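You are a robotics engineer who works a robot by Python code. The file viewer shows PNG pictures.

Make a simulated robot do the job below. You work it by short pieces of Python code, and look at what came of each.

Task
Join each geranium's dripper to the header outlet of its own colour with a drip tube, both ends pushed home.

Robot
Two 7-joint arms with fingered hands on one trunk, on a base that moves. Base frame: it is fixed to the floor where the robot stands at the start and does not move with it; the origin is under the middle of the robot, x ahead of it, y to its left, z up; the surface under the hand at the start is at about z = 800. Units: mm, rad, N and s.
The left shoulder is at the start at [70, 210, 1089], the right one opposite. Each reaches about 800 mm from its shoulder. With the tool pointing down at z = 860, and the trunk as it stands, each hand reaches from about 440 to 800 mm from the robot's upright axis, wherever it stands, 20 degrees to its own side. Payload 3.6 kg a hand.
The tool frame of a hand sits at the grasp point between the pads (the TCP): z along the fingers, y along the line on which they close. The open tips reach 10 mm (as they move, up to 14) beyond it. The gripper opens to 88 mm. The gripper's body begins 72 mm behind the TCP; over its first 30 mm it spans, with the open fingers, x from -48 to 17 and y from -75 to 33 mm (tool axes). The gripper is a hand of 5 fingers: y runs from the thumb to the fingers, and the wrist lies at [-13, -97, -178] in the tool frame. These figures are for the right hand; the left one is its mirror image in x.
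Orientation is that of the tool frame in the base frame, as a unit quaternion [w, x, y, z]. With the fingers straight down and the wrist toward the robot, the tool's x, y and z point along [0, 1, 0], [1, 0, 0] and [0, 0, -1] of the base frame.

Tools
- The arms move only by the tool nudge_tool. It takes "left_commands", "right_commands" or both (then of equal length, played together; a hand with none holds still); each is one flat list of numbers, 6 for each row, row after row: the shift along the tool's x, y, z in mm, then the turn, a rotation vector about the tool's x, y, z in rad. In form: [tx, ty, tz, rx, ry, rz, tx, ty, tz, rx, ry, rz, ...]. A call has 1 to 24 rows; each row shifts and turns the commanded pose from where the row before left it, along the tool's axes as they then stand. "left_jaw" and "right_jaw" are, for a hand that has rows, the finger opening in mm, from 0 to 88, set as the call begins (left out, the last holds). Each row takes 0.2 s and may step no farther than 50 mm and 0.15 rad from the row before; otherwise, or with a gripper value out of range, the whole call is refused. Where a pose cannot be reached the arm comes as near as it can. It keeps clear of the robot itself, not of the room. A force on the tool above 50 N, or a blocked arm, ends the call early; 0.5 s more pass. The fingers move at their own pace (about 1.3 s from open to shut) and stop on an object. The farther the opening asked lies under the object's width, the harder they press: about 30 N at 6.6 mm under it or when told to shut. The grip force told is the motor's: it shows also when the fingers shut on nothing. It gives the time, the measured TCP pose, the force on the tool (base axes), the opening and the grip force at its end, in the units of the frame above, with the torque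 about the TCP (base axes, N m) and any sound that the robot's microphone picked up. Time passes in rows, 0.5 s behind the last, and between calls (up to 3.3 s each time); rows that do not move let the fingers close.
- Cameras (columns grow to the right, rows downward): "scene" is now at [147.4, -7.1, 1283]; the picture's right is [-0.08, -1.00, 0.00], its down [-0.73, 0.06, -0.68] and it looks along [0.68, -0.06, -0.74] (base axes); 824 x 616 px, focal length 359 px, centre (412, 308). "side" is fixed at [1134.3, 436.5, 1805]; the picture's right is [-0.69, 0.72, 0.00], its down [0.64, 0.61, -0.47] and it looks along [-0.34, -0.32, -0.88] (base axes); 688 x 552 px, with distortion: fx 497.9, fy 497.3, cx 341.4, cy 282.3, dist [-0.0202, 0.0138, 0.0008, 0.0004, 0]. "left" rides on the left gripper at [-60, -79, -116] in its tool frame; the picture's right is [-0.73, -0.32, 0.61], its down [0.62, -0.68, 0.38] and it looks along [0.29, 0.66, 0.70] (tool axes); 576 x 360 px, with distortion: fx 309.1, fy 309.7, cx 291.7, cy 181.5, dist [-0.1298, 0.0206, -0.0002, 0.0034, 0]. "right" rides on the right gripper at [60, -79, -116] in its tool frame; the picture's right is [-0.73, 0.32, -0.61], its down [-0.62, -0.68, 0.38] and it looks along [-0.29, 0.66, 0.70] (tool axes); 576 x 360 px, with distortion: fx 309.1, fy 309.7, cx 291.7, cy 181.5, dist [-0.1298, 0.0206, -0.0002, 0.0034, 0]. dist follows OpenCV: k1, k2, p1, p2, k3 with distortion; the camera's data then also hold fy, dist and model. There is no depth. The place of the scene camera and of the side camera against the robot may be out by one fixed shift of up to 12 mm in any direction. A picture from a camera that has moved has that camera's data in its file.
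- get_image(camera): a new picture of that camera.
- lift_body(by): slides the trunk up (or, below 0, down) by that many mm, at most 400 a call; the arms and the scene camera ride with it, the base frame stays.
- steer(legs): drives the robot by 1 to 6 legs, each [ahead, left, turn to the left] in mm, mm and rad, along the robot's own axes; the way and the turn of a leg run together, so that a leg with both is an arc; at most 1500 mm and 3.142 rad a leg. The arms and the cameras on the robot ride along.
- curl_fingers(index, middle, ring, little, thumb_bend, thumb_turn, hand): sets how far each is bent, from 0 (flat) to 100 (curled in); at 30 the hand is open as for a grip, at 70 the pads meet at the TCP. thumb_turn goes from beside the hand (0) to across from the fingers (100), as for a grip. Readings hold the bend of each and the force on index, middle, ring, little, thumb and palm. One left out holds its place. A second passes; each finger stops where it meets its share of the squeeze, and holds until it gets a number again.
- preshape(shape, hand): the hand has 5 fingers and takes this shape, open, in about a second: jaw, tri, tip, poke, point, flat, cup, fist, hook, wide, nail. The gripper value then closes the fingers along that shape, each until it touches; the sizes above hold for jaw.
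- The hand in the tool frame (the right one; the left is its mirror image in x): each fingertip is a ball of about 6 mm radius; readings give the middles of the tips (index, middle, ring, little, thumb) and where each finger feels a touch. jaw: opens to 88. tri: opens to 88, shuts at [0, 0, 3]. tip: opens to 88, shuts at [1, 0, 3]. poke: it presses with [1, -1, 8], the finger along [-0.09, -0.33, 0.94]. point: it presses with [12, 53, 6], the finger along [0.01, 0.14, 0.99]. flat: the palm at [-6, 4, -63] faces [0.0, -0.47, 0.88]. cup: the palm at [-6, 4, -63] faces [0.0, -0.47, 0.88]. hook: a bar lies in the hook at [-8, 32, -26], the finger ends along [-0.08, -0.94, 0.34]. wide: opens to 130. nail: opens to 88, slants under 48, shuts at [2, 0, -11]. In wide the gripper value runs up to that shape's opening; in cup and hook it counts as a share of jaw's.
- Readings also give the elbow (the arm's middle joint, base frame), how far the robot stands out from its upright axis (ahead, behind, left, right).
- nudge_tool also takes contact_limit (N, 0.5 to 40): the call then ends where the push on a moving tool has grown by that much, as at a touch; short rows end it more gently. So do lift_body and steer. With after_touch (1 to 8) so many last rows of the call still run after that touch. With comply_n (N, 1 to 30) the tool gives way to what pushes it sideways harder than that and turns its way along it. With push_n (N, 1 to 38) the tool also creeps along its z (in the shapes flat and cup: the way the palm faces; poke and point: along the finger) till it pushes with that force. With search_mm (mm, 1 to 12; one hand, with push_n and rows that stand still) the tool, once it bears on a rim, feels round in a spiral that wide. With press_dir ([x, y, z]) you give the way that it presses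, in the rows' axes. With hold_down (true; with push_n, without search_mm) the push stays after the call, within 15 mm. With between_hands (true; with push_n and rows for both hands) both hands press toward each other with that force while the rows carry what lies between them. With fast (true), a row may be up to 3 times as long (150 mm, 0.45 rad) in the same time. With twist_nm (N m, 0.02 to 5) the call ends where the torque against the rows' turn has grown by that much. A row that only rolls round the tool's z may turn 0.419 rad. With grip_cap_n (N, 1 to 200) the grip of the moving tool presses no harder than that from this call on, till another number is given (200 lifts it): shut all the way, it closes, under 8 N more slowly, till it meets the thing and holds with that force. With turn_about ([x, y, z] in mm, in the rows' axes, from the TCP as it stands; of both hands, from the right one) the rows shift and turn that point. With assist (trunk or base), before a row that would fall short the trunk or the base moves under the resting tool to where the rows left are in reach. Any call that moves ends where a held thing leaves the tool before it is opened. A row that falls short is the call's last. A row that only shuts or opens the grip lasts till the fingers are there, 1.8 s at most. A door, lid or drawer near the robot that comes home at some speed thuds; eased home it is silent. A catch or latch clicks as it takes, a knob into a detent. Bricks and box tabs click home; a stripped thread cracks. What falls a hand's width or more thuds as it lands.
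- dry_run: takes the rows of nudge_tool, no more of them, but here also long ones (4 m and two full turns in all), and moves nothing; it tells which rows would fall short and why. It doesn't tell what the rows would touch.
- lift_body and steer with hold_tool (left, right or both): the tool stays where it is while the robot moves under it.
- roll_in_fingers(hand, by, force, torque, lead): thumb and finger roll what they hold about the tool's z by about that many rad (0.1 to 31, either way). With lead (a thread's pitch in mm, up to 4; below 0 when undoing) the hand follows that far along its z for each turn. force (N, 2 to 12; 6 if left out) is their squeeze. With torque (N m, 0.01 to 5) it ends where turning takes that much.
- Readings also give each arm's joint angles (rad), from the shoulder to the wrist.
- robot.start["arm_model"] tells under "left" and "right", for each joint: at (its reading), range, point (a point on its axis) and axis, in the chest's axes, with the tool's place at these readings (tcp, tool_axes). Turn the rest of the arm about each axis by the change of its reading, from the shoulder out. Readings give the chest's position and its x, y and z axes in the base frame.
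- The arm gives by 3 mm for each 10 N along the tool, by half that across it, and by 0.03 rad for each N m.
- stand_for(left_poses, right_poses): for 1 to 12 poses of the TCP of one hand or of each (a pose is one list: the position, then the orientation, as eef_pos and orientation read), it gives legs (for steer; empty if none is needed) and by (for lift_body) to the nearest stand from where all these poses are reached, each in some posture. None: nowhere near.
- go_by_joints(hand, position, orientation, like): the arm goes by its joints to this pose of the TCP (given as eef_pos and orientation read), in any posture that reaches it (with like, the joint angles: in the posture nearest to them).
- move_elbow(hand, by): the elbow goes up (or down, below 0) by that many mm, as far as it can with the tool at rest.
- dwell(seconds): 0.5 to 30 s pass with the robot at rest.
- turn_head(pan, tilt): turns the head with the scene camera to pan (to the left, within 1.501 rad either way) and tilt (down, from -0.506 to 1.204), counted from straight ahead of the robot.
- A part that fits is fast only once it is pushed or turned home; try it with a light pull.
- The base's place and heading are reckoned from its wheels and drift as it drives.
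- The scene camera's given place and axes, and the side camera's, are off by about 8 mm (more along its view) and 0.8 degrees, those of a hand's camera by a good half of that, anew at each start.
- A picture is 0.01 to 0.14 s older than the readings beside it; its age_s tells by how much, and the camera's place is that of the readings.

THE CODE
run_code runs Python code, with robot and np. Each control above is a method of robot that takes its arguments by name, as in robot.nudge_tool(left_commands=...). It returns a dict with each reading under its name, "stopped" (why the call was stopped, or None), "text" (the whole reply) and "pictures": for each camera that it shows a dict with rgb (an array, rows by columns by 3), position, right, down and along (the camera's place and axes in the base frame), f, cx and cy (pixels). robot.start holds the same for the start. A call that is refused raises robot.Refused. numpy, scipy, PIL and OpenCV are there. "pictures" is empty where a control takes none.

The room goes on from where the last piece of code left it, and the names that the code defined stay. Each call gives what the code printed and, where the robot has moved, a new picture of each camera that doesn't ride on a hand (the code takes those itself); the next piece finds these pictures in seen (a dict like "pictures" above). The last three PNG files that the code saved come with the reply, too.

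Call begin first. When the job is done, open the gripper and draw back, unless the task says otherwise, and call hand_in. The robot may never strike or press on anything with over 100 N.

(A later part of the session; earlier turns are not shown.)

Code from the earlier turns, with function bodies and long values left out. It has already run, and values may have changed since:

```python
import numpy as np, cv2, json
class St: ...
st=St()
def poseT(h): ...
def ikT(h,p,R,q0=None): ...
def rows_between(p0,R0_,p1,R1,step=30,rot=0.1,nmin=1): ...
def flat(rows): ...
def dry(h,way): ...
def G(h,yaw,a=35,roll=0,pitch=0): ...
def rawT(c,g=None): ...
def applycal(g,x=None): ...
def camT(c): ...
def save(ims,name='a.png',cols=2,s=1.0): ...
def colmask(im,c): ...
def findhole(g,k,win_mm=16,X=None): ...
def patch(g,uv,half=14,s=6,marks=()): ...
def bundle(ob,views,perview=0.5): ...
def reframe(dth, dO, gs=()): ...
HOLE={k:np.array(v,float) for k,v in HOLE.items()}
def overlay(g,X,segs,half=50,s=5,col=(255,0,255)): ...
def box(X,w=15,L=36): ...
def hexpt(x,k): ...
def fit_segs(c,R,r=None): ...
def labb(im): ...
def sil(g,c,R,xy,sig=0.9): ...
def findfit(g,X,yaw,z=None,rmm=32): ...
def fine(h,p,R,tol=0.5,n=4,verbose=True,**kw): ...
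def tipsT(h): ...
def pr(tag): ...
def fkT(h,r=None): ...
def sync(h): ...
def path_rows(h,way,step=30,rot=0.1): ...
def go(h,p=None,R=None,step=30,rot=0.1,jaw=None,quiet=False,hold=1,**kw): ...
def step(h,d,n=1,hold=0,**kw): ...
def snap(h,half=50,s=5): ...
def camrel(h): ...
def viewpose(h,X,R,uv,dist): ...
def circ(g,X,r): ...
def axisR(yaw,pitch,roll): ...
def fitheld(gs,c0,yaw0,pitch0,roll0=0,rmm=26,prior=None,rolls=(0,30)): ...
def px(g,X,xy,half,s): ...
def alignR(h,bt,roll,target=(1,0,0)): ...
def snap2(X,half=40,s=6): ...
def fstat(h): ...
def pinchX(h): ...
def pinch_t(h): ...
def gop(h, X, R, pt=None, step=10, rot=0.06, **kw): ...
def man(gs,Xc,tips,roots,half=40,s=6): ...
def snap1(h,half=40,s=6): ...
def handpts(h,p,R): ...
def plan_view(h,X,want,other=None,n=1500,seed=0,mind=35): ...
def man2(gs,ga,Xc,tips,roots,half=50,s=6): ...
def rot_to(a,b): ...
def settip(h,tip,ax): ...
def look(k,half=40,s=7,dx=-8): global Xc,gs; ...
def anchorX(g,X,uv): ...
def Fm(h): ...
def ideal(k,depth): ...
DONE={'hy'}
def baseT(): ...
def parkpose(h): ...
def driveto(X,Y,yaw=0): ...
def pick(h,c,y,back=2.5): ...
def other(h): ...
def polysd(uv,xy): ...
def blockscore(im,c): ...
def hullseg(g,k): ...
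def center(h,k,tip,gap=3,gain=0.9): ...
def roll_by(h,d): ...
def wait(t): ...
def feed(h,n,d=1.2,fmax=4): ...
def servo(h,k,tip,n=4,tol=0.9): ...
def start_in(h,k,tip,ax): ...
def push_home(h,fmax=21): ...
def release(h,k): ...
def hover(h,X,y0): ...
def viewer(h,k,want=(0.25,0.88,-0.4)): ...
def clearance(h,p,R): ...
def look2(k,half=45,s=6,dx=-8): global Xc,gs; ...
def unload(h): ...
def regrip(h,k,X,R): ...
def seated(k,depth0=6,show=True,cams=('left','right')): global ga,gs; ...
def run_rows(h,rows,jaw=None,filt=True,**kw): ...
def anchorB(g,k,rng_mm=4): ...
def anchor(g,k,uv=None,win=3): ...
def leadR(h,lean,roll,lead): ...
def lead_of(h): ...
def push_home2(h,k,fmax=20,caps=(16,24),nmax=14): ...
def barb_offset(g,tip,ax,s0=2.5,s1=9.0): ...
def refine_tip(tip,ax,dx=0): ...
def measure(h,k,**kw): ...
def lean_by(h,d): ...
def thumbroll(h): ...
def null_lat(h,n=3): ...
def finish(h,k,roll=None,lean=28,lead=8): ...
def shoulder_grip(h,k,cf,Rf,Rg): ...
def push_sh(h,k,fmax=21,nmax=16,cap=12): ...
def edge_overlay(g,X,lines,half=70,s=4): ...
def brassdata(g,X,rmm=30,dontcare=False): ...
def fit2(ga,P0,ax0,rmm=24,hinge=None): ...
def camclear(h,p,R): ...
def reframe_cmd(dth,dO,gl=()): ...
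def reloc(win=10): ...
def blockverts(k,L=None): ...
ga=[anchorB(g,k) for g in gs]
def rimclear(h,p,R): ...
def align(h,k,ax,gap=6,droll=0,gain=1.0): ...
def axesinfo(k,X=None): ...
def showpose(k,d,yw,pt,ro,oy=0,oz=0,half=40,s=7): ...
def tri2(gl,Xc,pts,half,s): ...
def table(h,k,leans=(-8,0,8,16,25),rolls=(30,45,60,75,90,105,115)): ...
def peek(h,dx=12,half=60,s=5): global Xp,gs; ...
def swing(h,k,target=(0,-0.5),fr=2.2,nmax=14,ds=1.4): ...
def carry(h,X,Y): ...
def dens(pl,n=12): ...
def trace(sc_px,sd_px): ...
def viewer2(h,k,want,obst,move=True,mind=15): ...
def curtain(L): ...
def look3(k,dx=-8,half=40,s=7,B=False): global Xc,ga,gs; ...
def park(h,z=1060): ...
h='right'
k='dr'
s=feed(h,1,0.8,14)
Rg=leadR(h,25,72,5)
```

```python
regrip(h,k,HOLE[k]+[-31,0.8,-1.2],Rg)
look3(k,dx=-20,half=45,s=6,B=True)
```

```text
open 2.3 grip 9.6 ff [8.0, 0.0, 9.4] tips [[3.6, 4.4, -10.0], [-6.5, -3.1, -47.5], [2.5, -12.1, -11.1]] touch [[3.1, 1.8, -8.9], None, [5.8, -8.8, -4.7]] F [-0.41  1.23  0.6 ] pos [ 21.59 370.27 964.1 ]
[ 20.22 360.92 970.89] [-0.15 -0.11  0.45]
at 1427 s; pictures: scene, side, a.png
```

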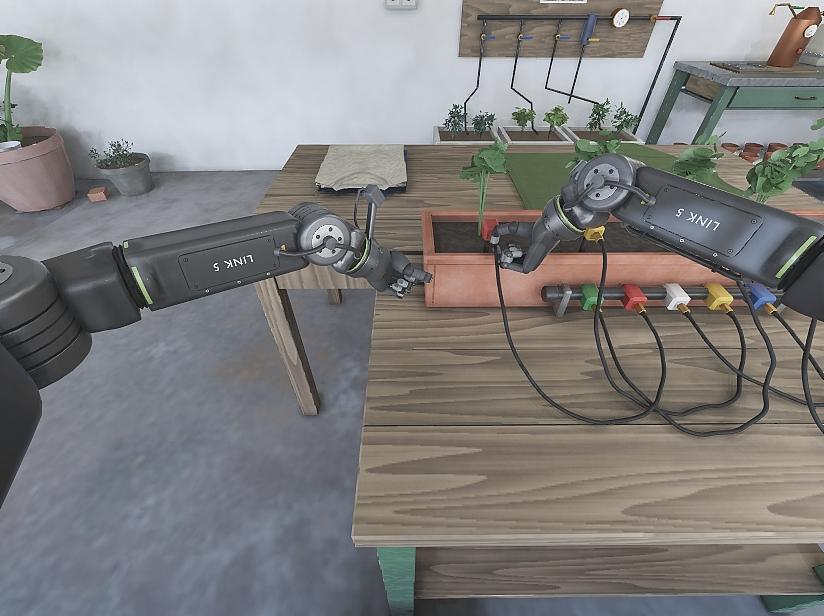

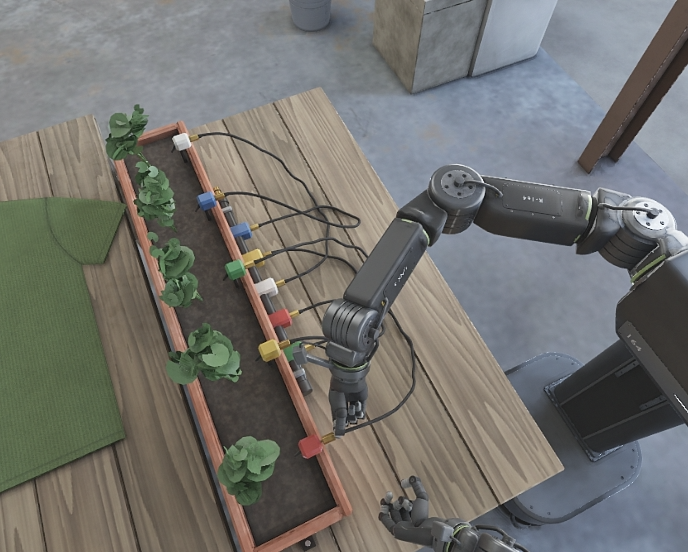

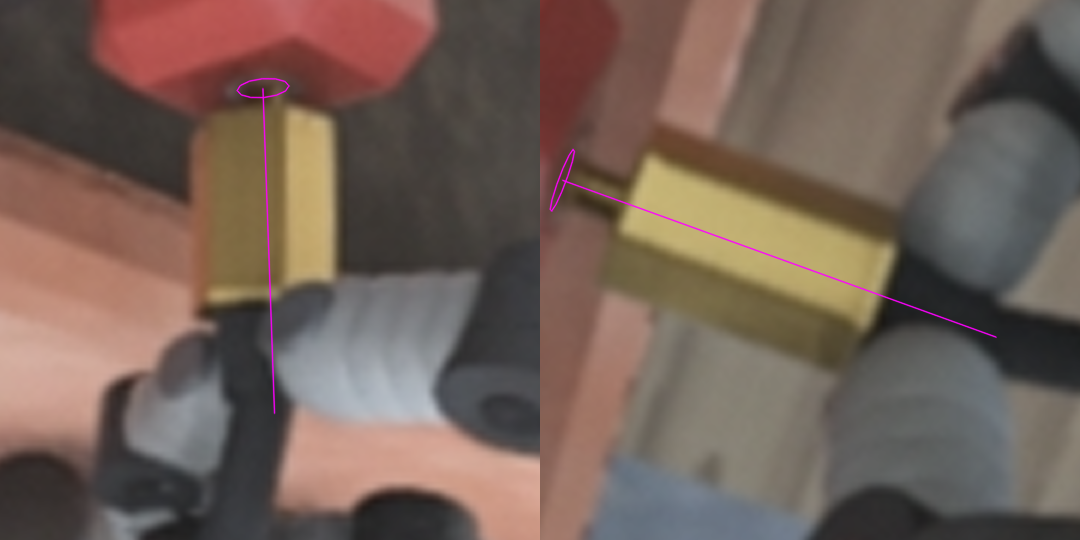

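```python
step(h,[0,-0.3,0.6],hold=3,filt=False);print(Fm(h),pinchX(h)-HOLE[k])
st.x0=st.cmd[h][0][0]-7.0
s=push_sh(h,k,fmax=19);print(s)
if s and Fm(h)[0]>-14.5: feed(h,2,1.0,fmax=14.5)
look3(k,dx=-16,half=45,s=6,B=True)
```

```text
[-0.43 -0.24  0.5 ] [-29.88   1.27   0.89]
  > heard: snap
x-29.3 F[-3.0, 0.3, 0.0] ld-0.1 w16.6 | x-29.3 F[-3.3, 0.9, 0.3] ld-0.1 w16.6 | x-29.7 F[-6.3, 0.6, -0.4] ld-1.1 w16.4 | x-29.5 F[-6.4, 0.2, 0.4] ld-1.1 w16.4 | x-28.7 F[-9.5, 0.2, 0.0] ld-1.1 w16.4 | x-28.8 F[-14.4, 0.5, 0.2] ld0.2 w17.3 | x-29.9 F[-16.3, 1.3, -0.0] ld0.2 w17.3 | x-27.1 F[-13.2, 1.0, -0.3] ld0.2 w17.3 | x-26.1 F[-12.6, -0.2, -0.1] ld0.2 w17.3
open 1.9 grip 11.7 ff [18.7, 0.1, 10.1] tips [[2.7, 5.5, -10.9], [-6.8, -1.9, -48.5], [1.5, -11.8, -11.3]] touch [[5.4, 0.7, -7.1], None, [4.7, -7.8, -5.2]] F [-13.7    0.88  -0.4 ] pos [ 26.61 371.33 965.  ]
18.8/12.5 F[-15.0, 0.5, 0.3] | 19.8/12.7 F[-19.4, -0.1, 0.1]
True
at 1438 s; pictures: scene, side, a.png
```

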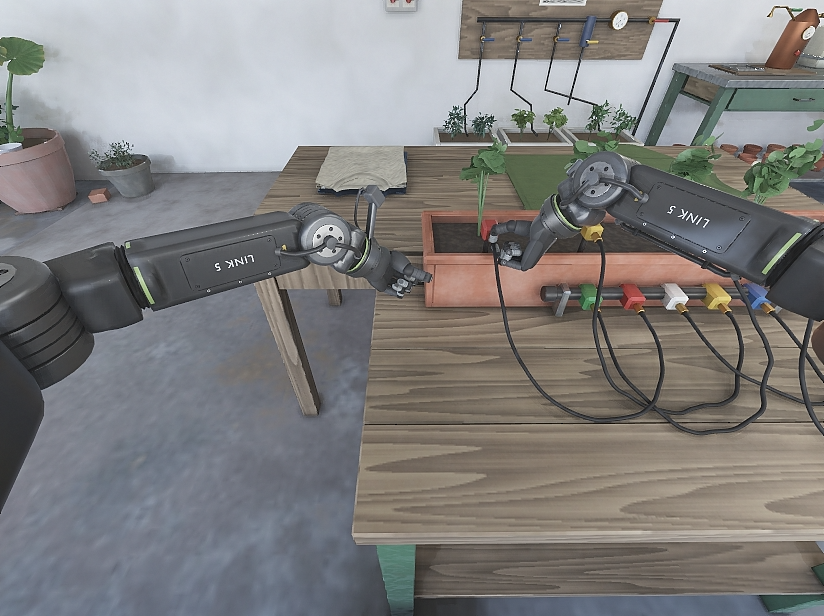

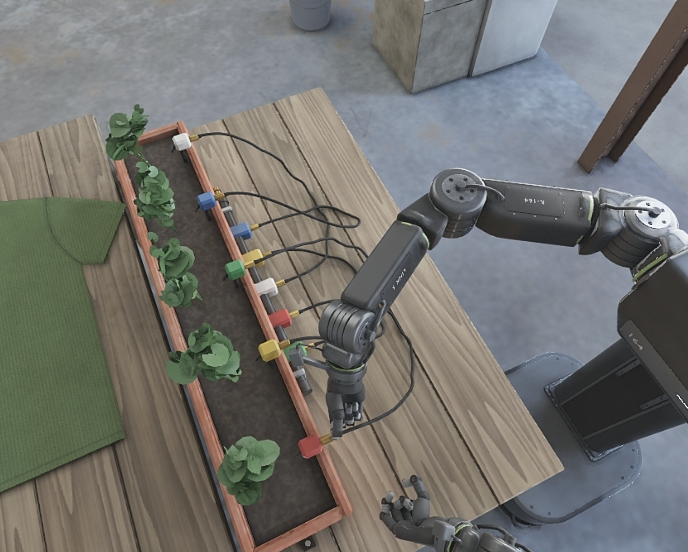

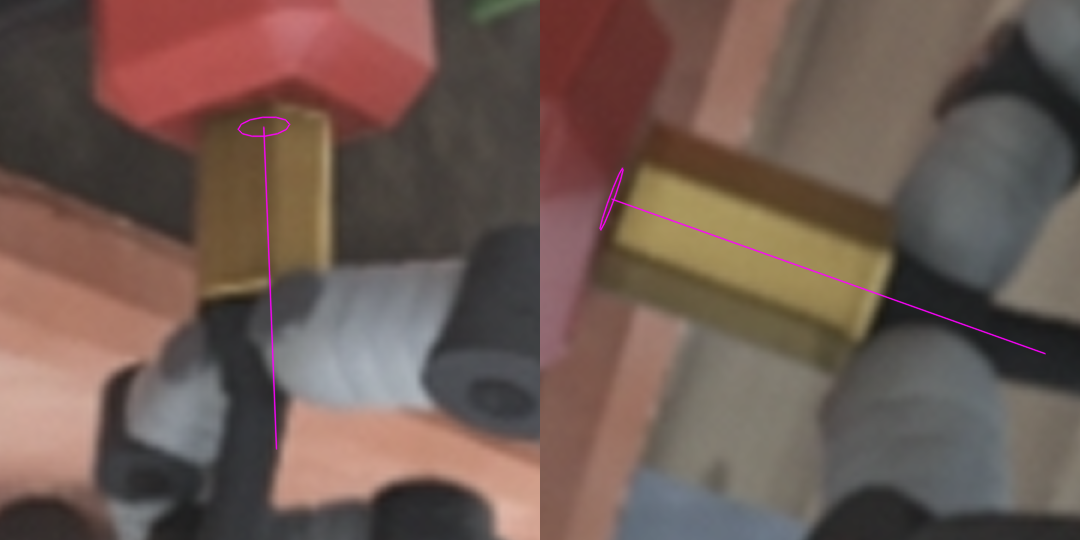

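```python
release(h,k);DONE.add(k)
xs,_=seated(k,12)
go('right',st.cmd['right'][0]+[-50,-10,70],None,quiet=True)
go('left',st.cmd['left'][0]+[-60,30,80],None,quiet=True)
park('left');park('right')
print(DONE)
```

```text
pull 13.9:-15.0 13.8:-9.5 13.8:-5.4 13.4:-1.9 11.3:-0.7 11.8:-0.3 11.3:5.9
depth 11.4 yaw -1.4 pitch -0.9 roll 19 off [-0.02  0.01] cost 68
left at [ -94.41  494.69 1015.8 ] err [ 0.83 -2.99  0.79] 0.004 F [-0.6 -0.1  0.8] open 25.2 grip 0.1
left at [-193.95  767.49 1060.5 ] err [2.57 1.7  0.5 ] 0.005 F [ 0.44 -0.06  0.  ] open 25.2 grip 0.0
{'db', 'dg', 'hg', 'hr', 'dr', 'dw', 'hb', 'dy', 'hy', 'hw'}
at 1460 s; pictures: scene, side, a.png
```

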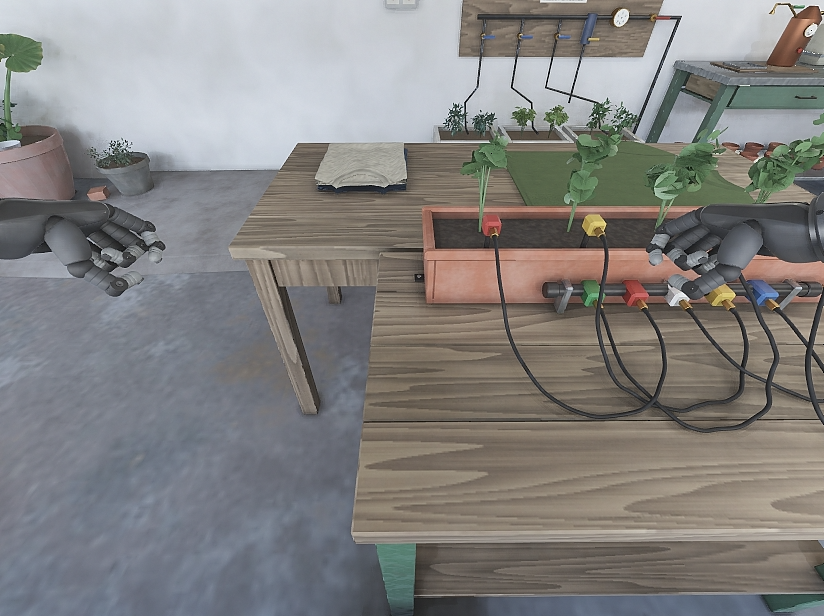

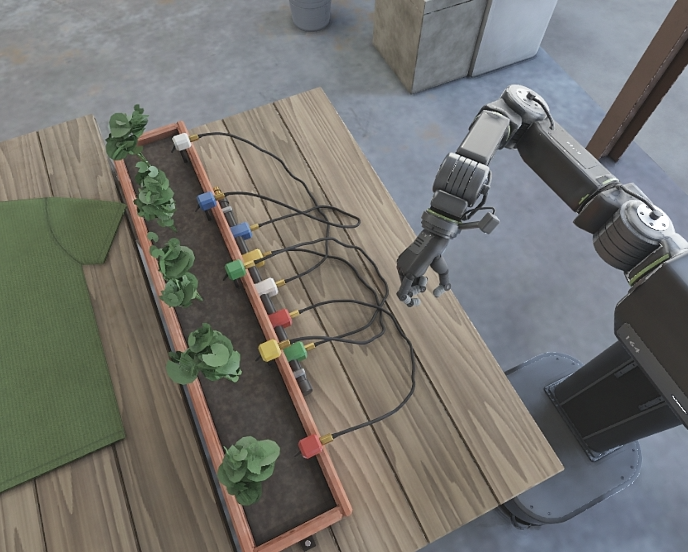

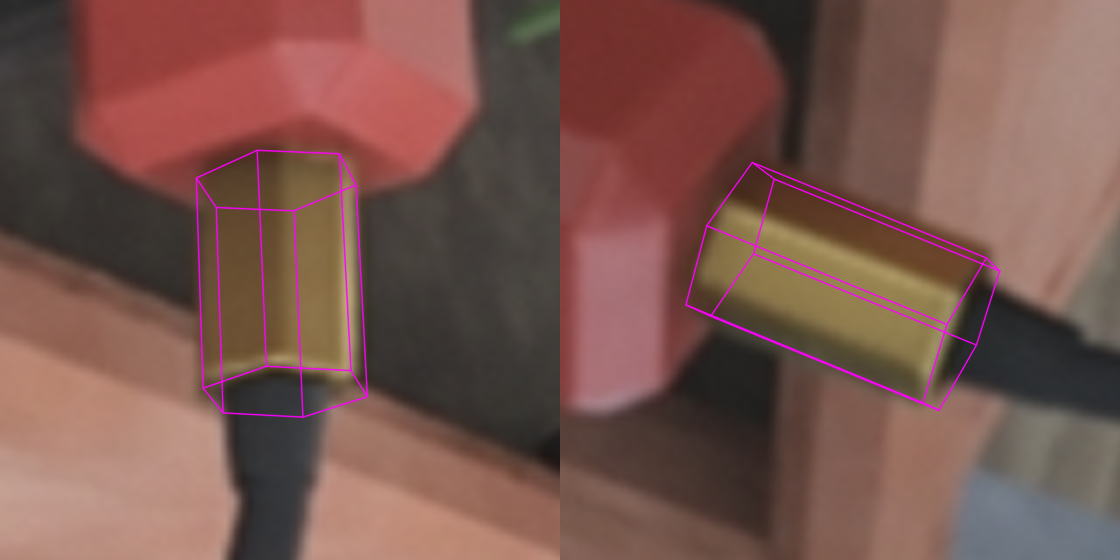

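```python
h='right'
R=G(h,0,25,72)
go(h,[-120,375,1075],G(h,30,30,40),quiet=True);go(h,[-15,375,1070],R,quiet=True,step=20)
print(st.cmd[h][0]+R@st.rel[h][0])
shots={}
def shoot(keys):
    g=camT('right')
    for kk in keys:
        a=anchorB(g,kk,rng_mm=7);Xq=HOLE[kk]+[-10,0,0];sc=g['f']/((Xq-g['position'])@g['along']);half=int(round(30*sc));s=max(1,int(round(150/half)))
        im=overlay(a,Xq,[np.array([HOLE[kk]+[-20,dy,dz] for dy,dz in[(7*np.cos(t),7*np.sin(t)) for t in np.linspace(0,6.3,20)]])],half,s)
        im=cv2.resize(im,(300,300),interpolation=cv2.INTER_CUBIC);cv2.putText(im,kk,(5,22),0,0.8,(255,255,255),2);shots[kk]=im
shoot(['dr'])
driveto(-640,325);shoot(['dy','hg'])
driveto(-640,215);shoot(['hr','hw'])
driveto(-640,135);shoot(['dg','hy'])
driveto(-640,30);shoot(['hb'])
driveto(-640,-40);shoot(['db'])
driveto(-640,-220);shoot(['dw'])
from PIL import Image
Image.fromarray(np.vstack([np.hstack([shots[q] for q in('dr','dy','dg','db','dw')]),np.hstack([shots[q] for q in('hr','hy','hg','hb','hw')])])).save('a.png')
```

```text
right at [ -13.44  377.8  1070.4 ] err [1.56 2.8  0.4 ] 0.010 F [0.  0.  0.6] open 25.3 grip 0.0
[  -7.75  280.07 1189.75]
at 1477 s; pictures: scene, side, a.png
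```

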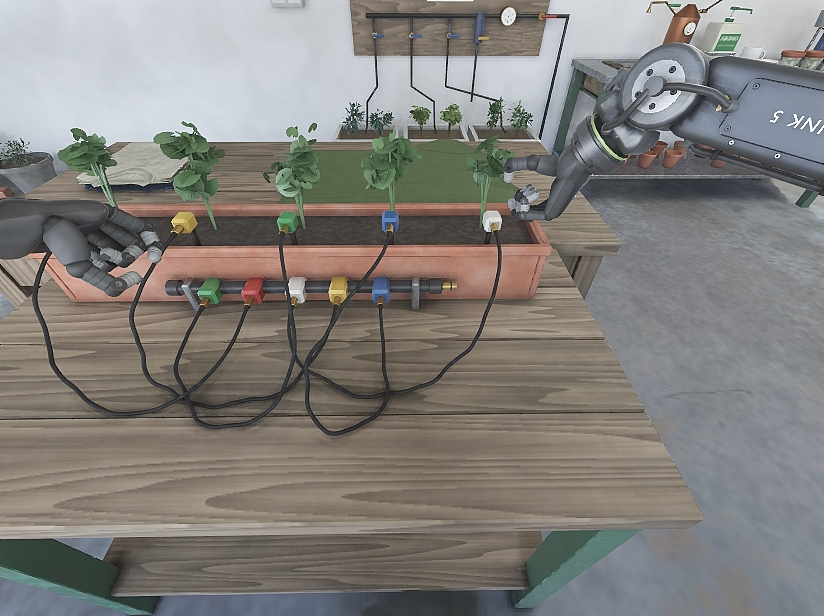

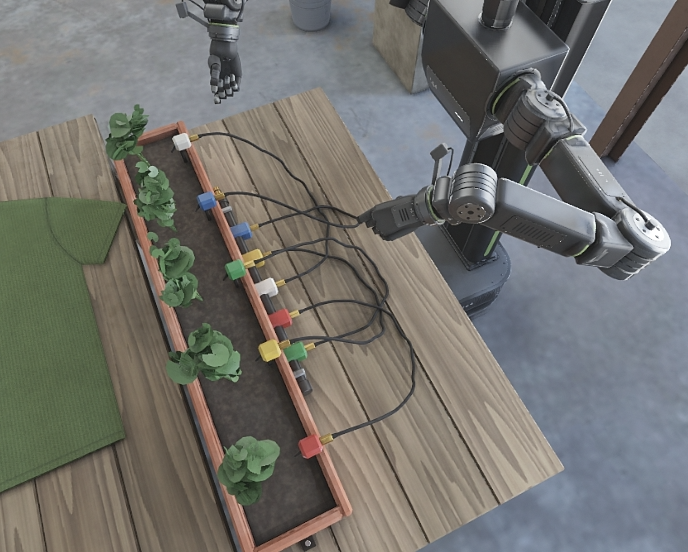

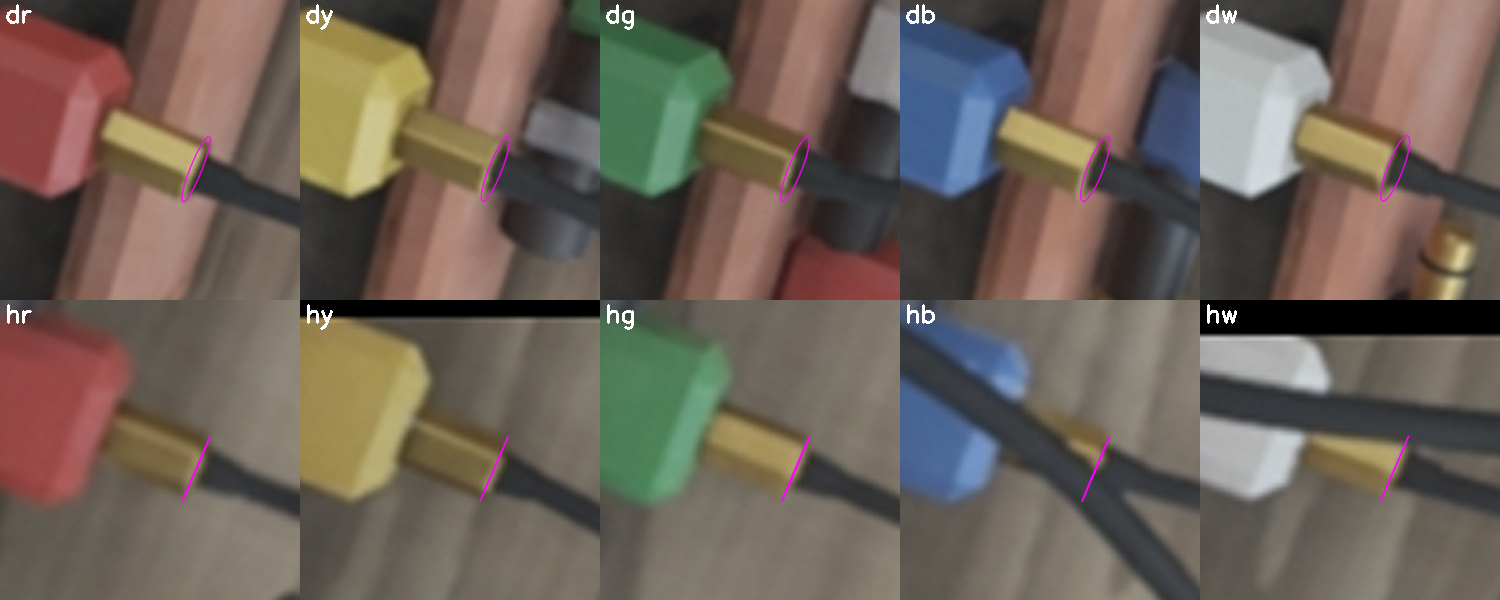

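```python
go('right',[-130,-400,1075],G('right',30,30,40),quiet=True);park('right')
driveto(-850,0)
for hh in('left','right'): step(hh,[0,0,0],n=6,jaw=70)
print(st.r['left_opening'],st.r['right_opening'],poseT('left')[0],poseT('right')[0])
wait(3)
g=camT('scene');im=cv2.resize(g['rgb'][130:350,180:620],None,fx=3,fy=3,interpolation=cv2.INTER_CUBIC);save([im],'a.png')
```

```text
70.4 70.2 [-404.43  258.58 1061.7 ] [-410.55 -265.08 1059.9 ]
at 1492 s; pictures: scene, side, a.png
```

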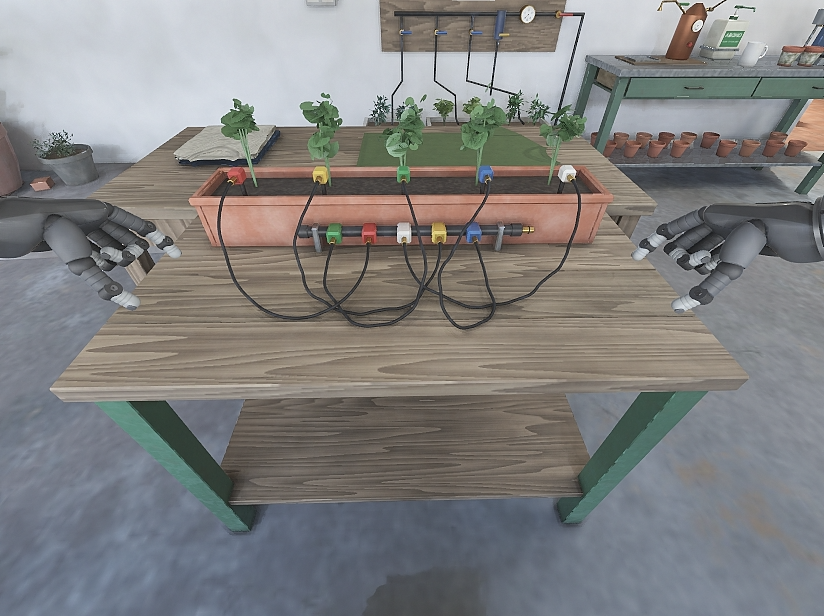

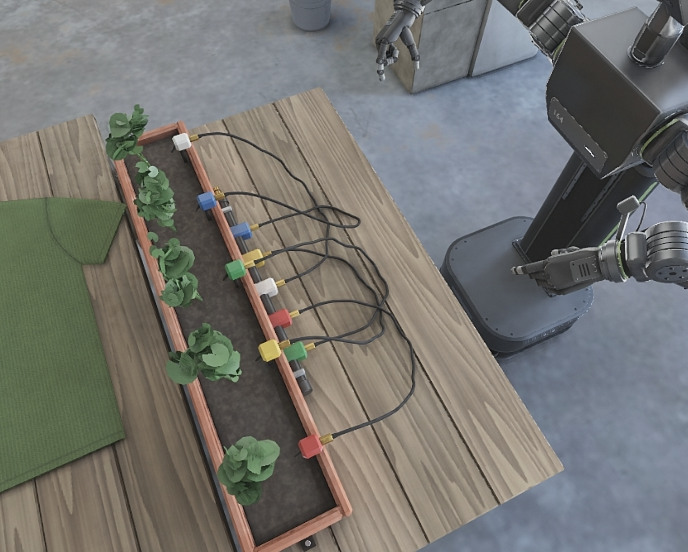

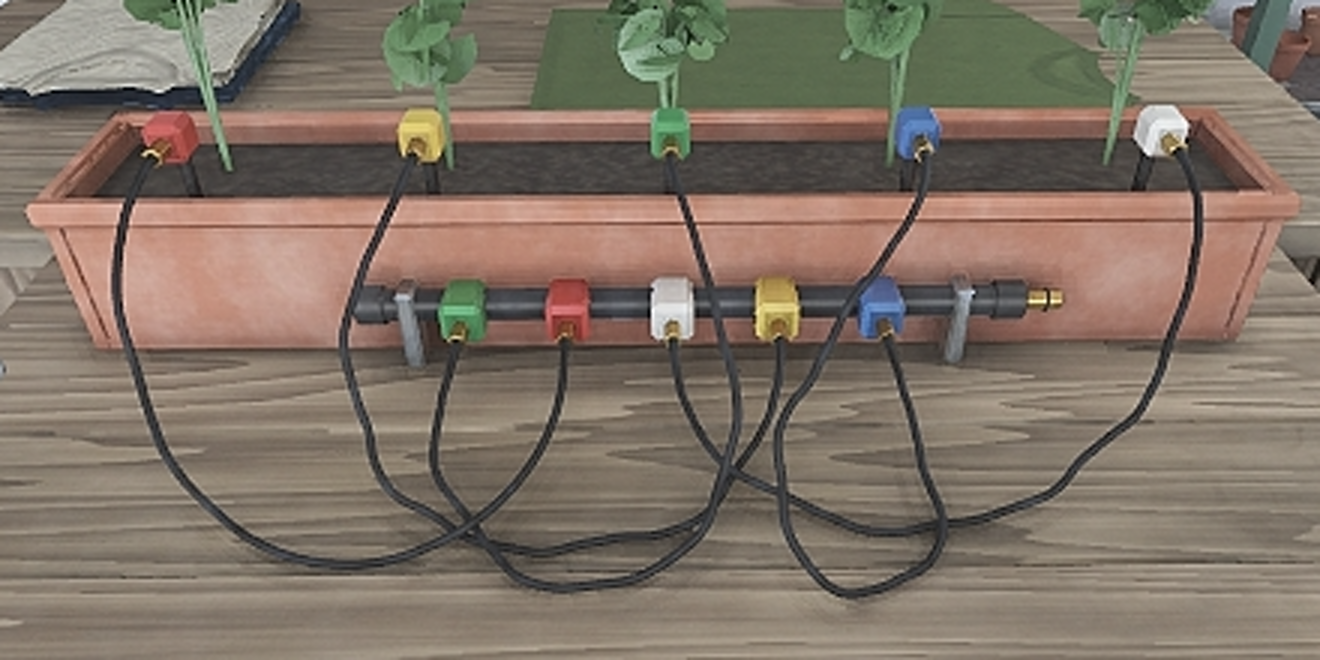

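Request:
hand_in()

```text
Handed in.
```

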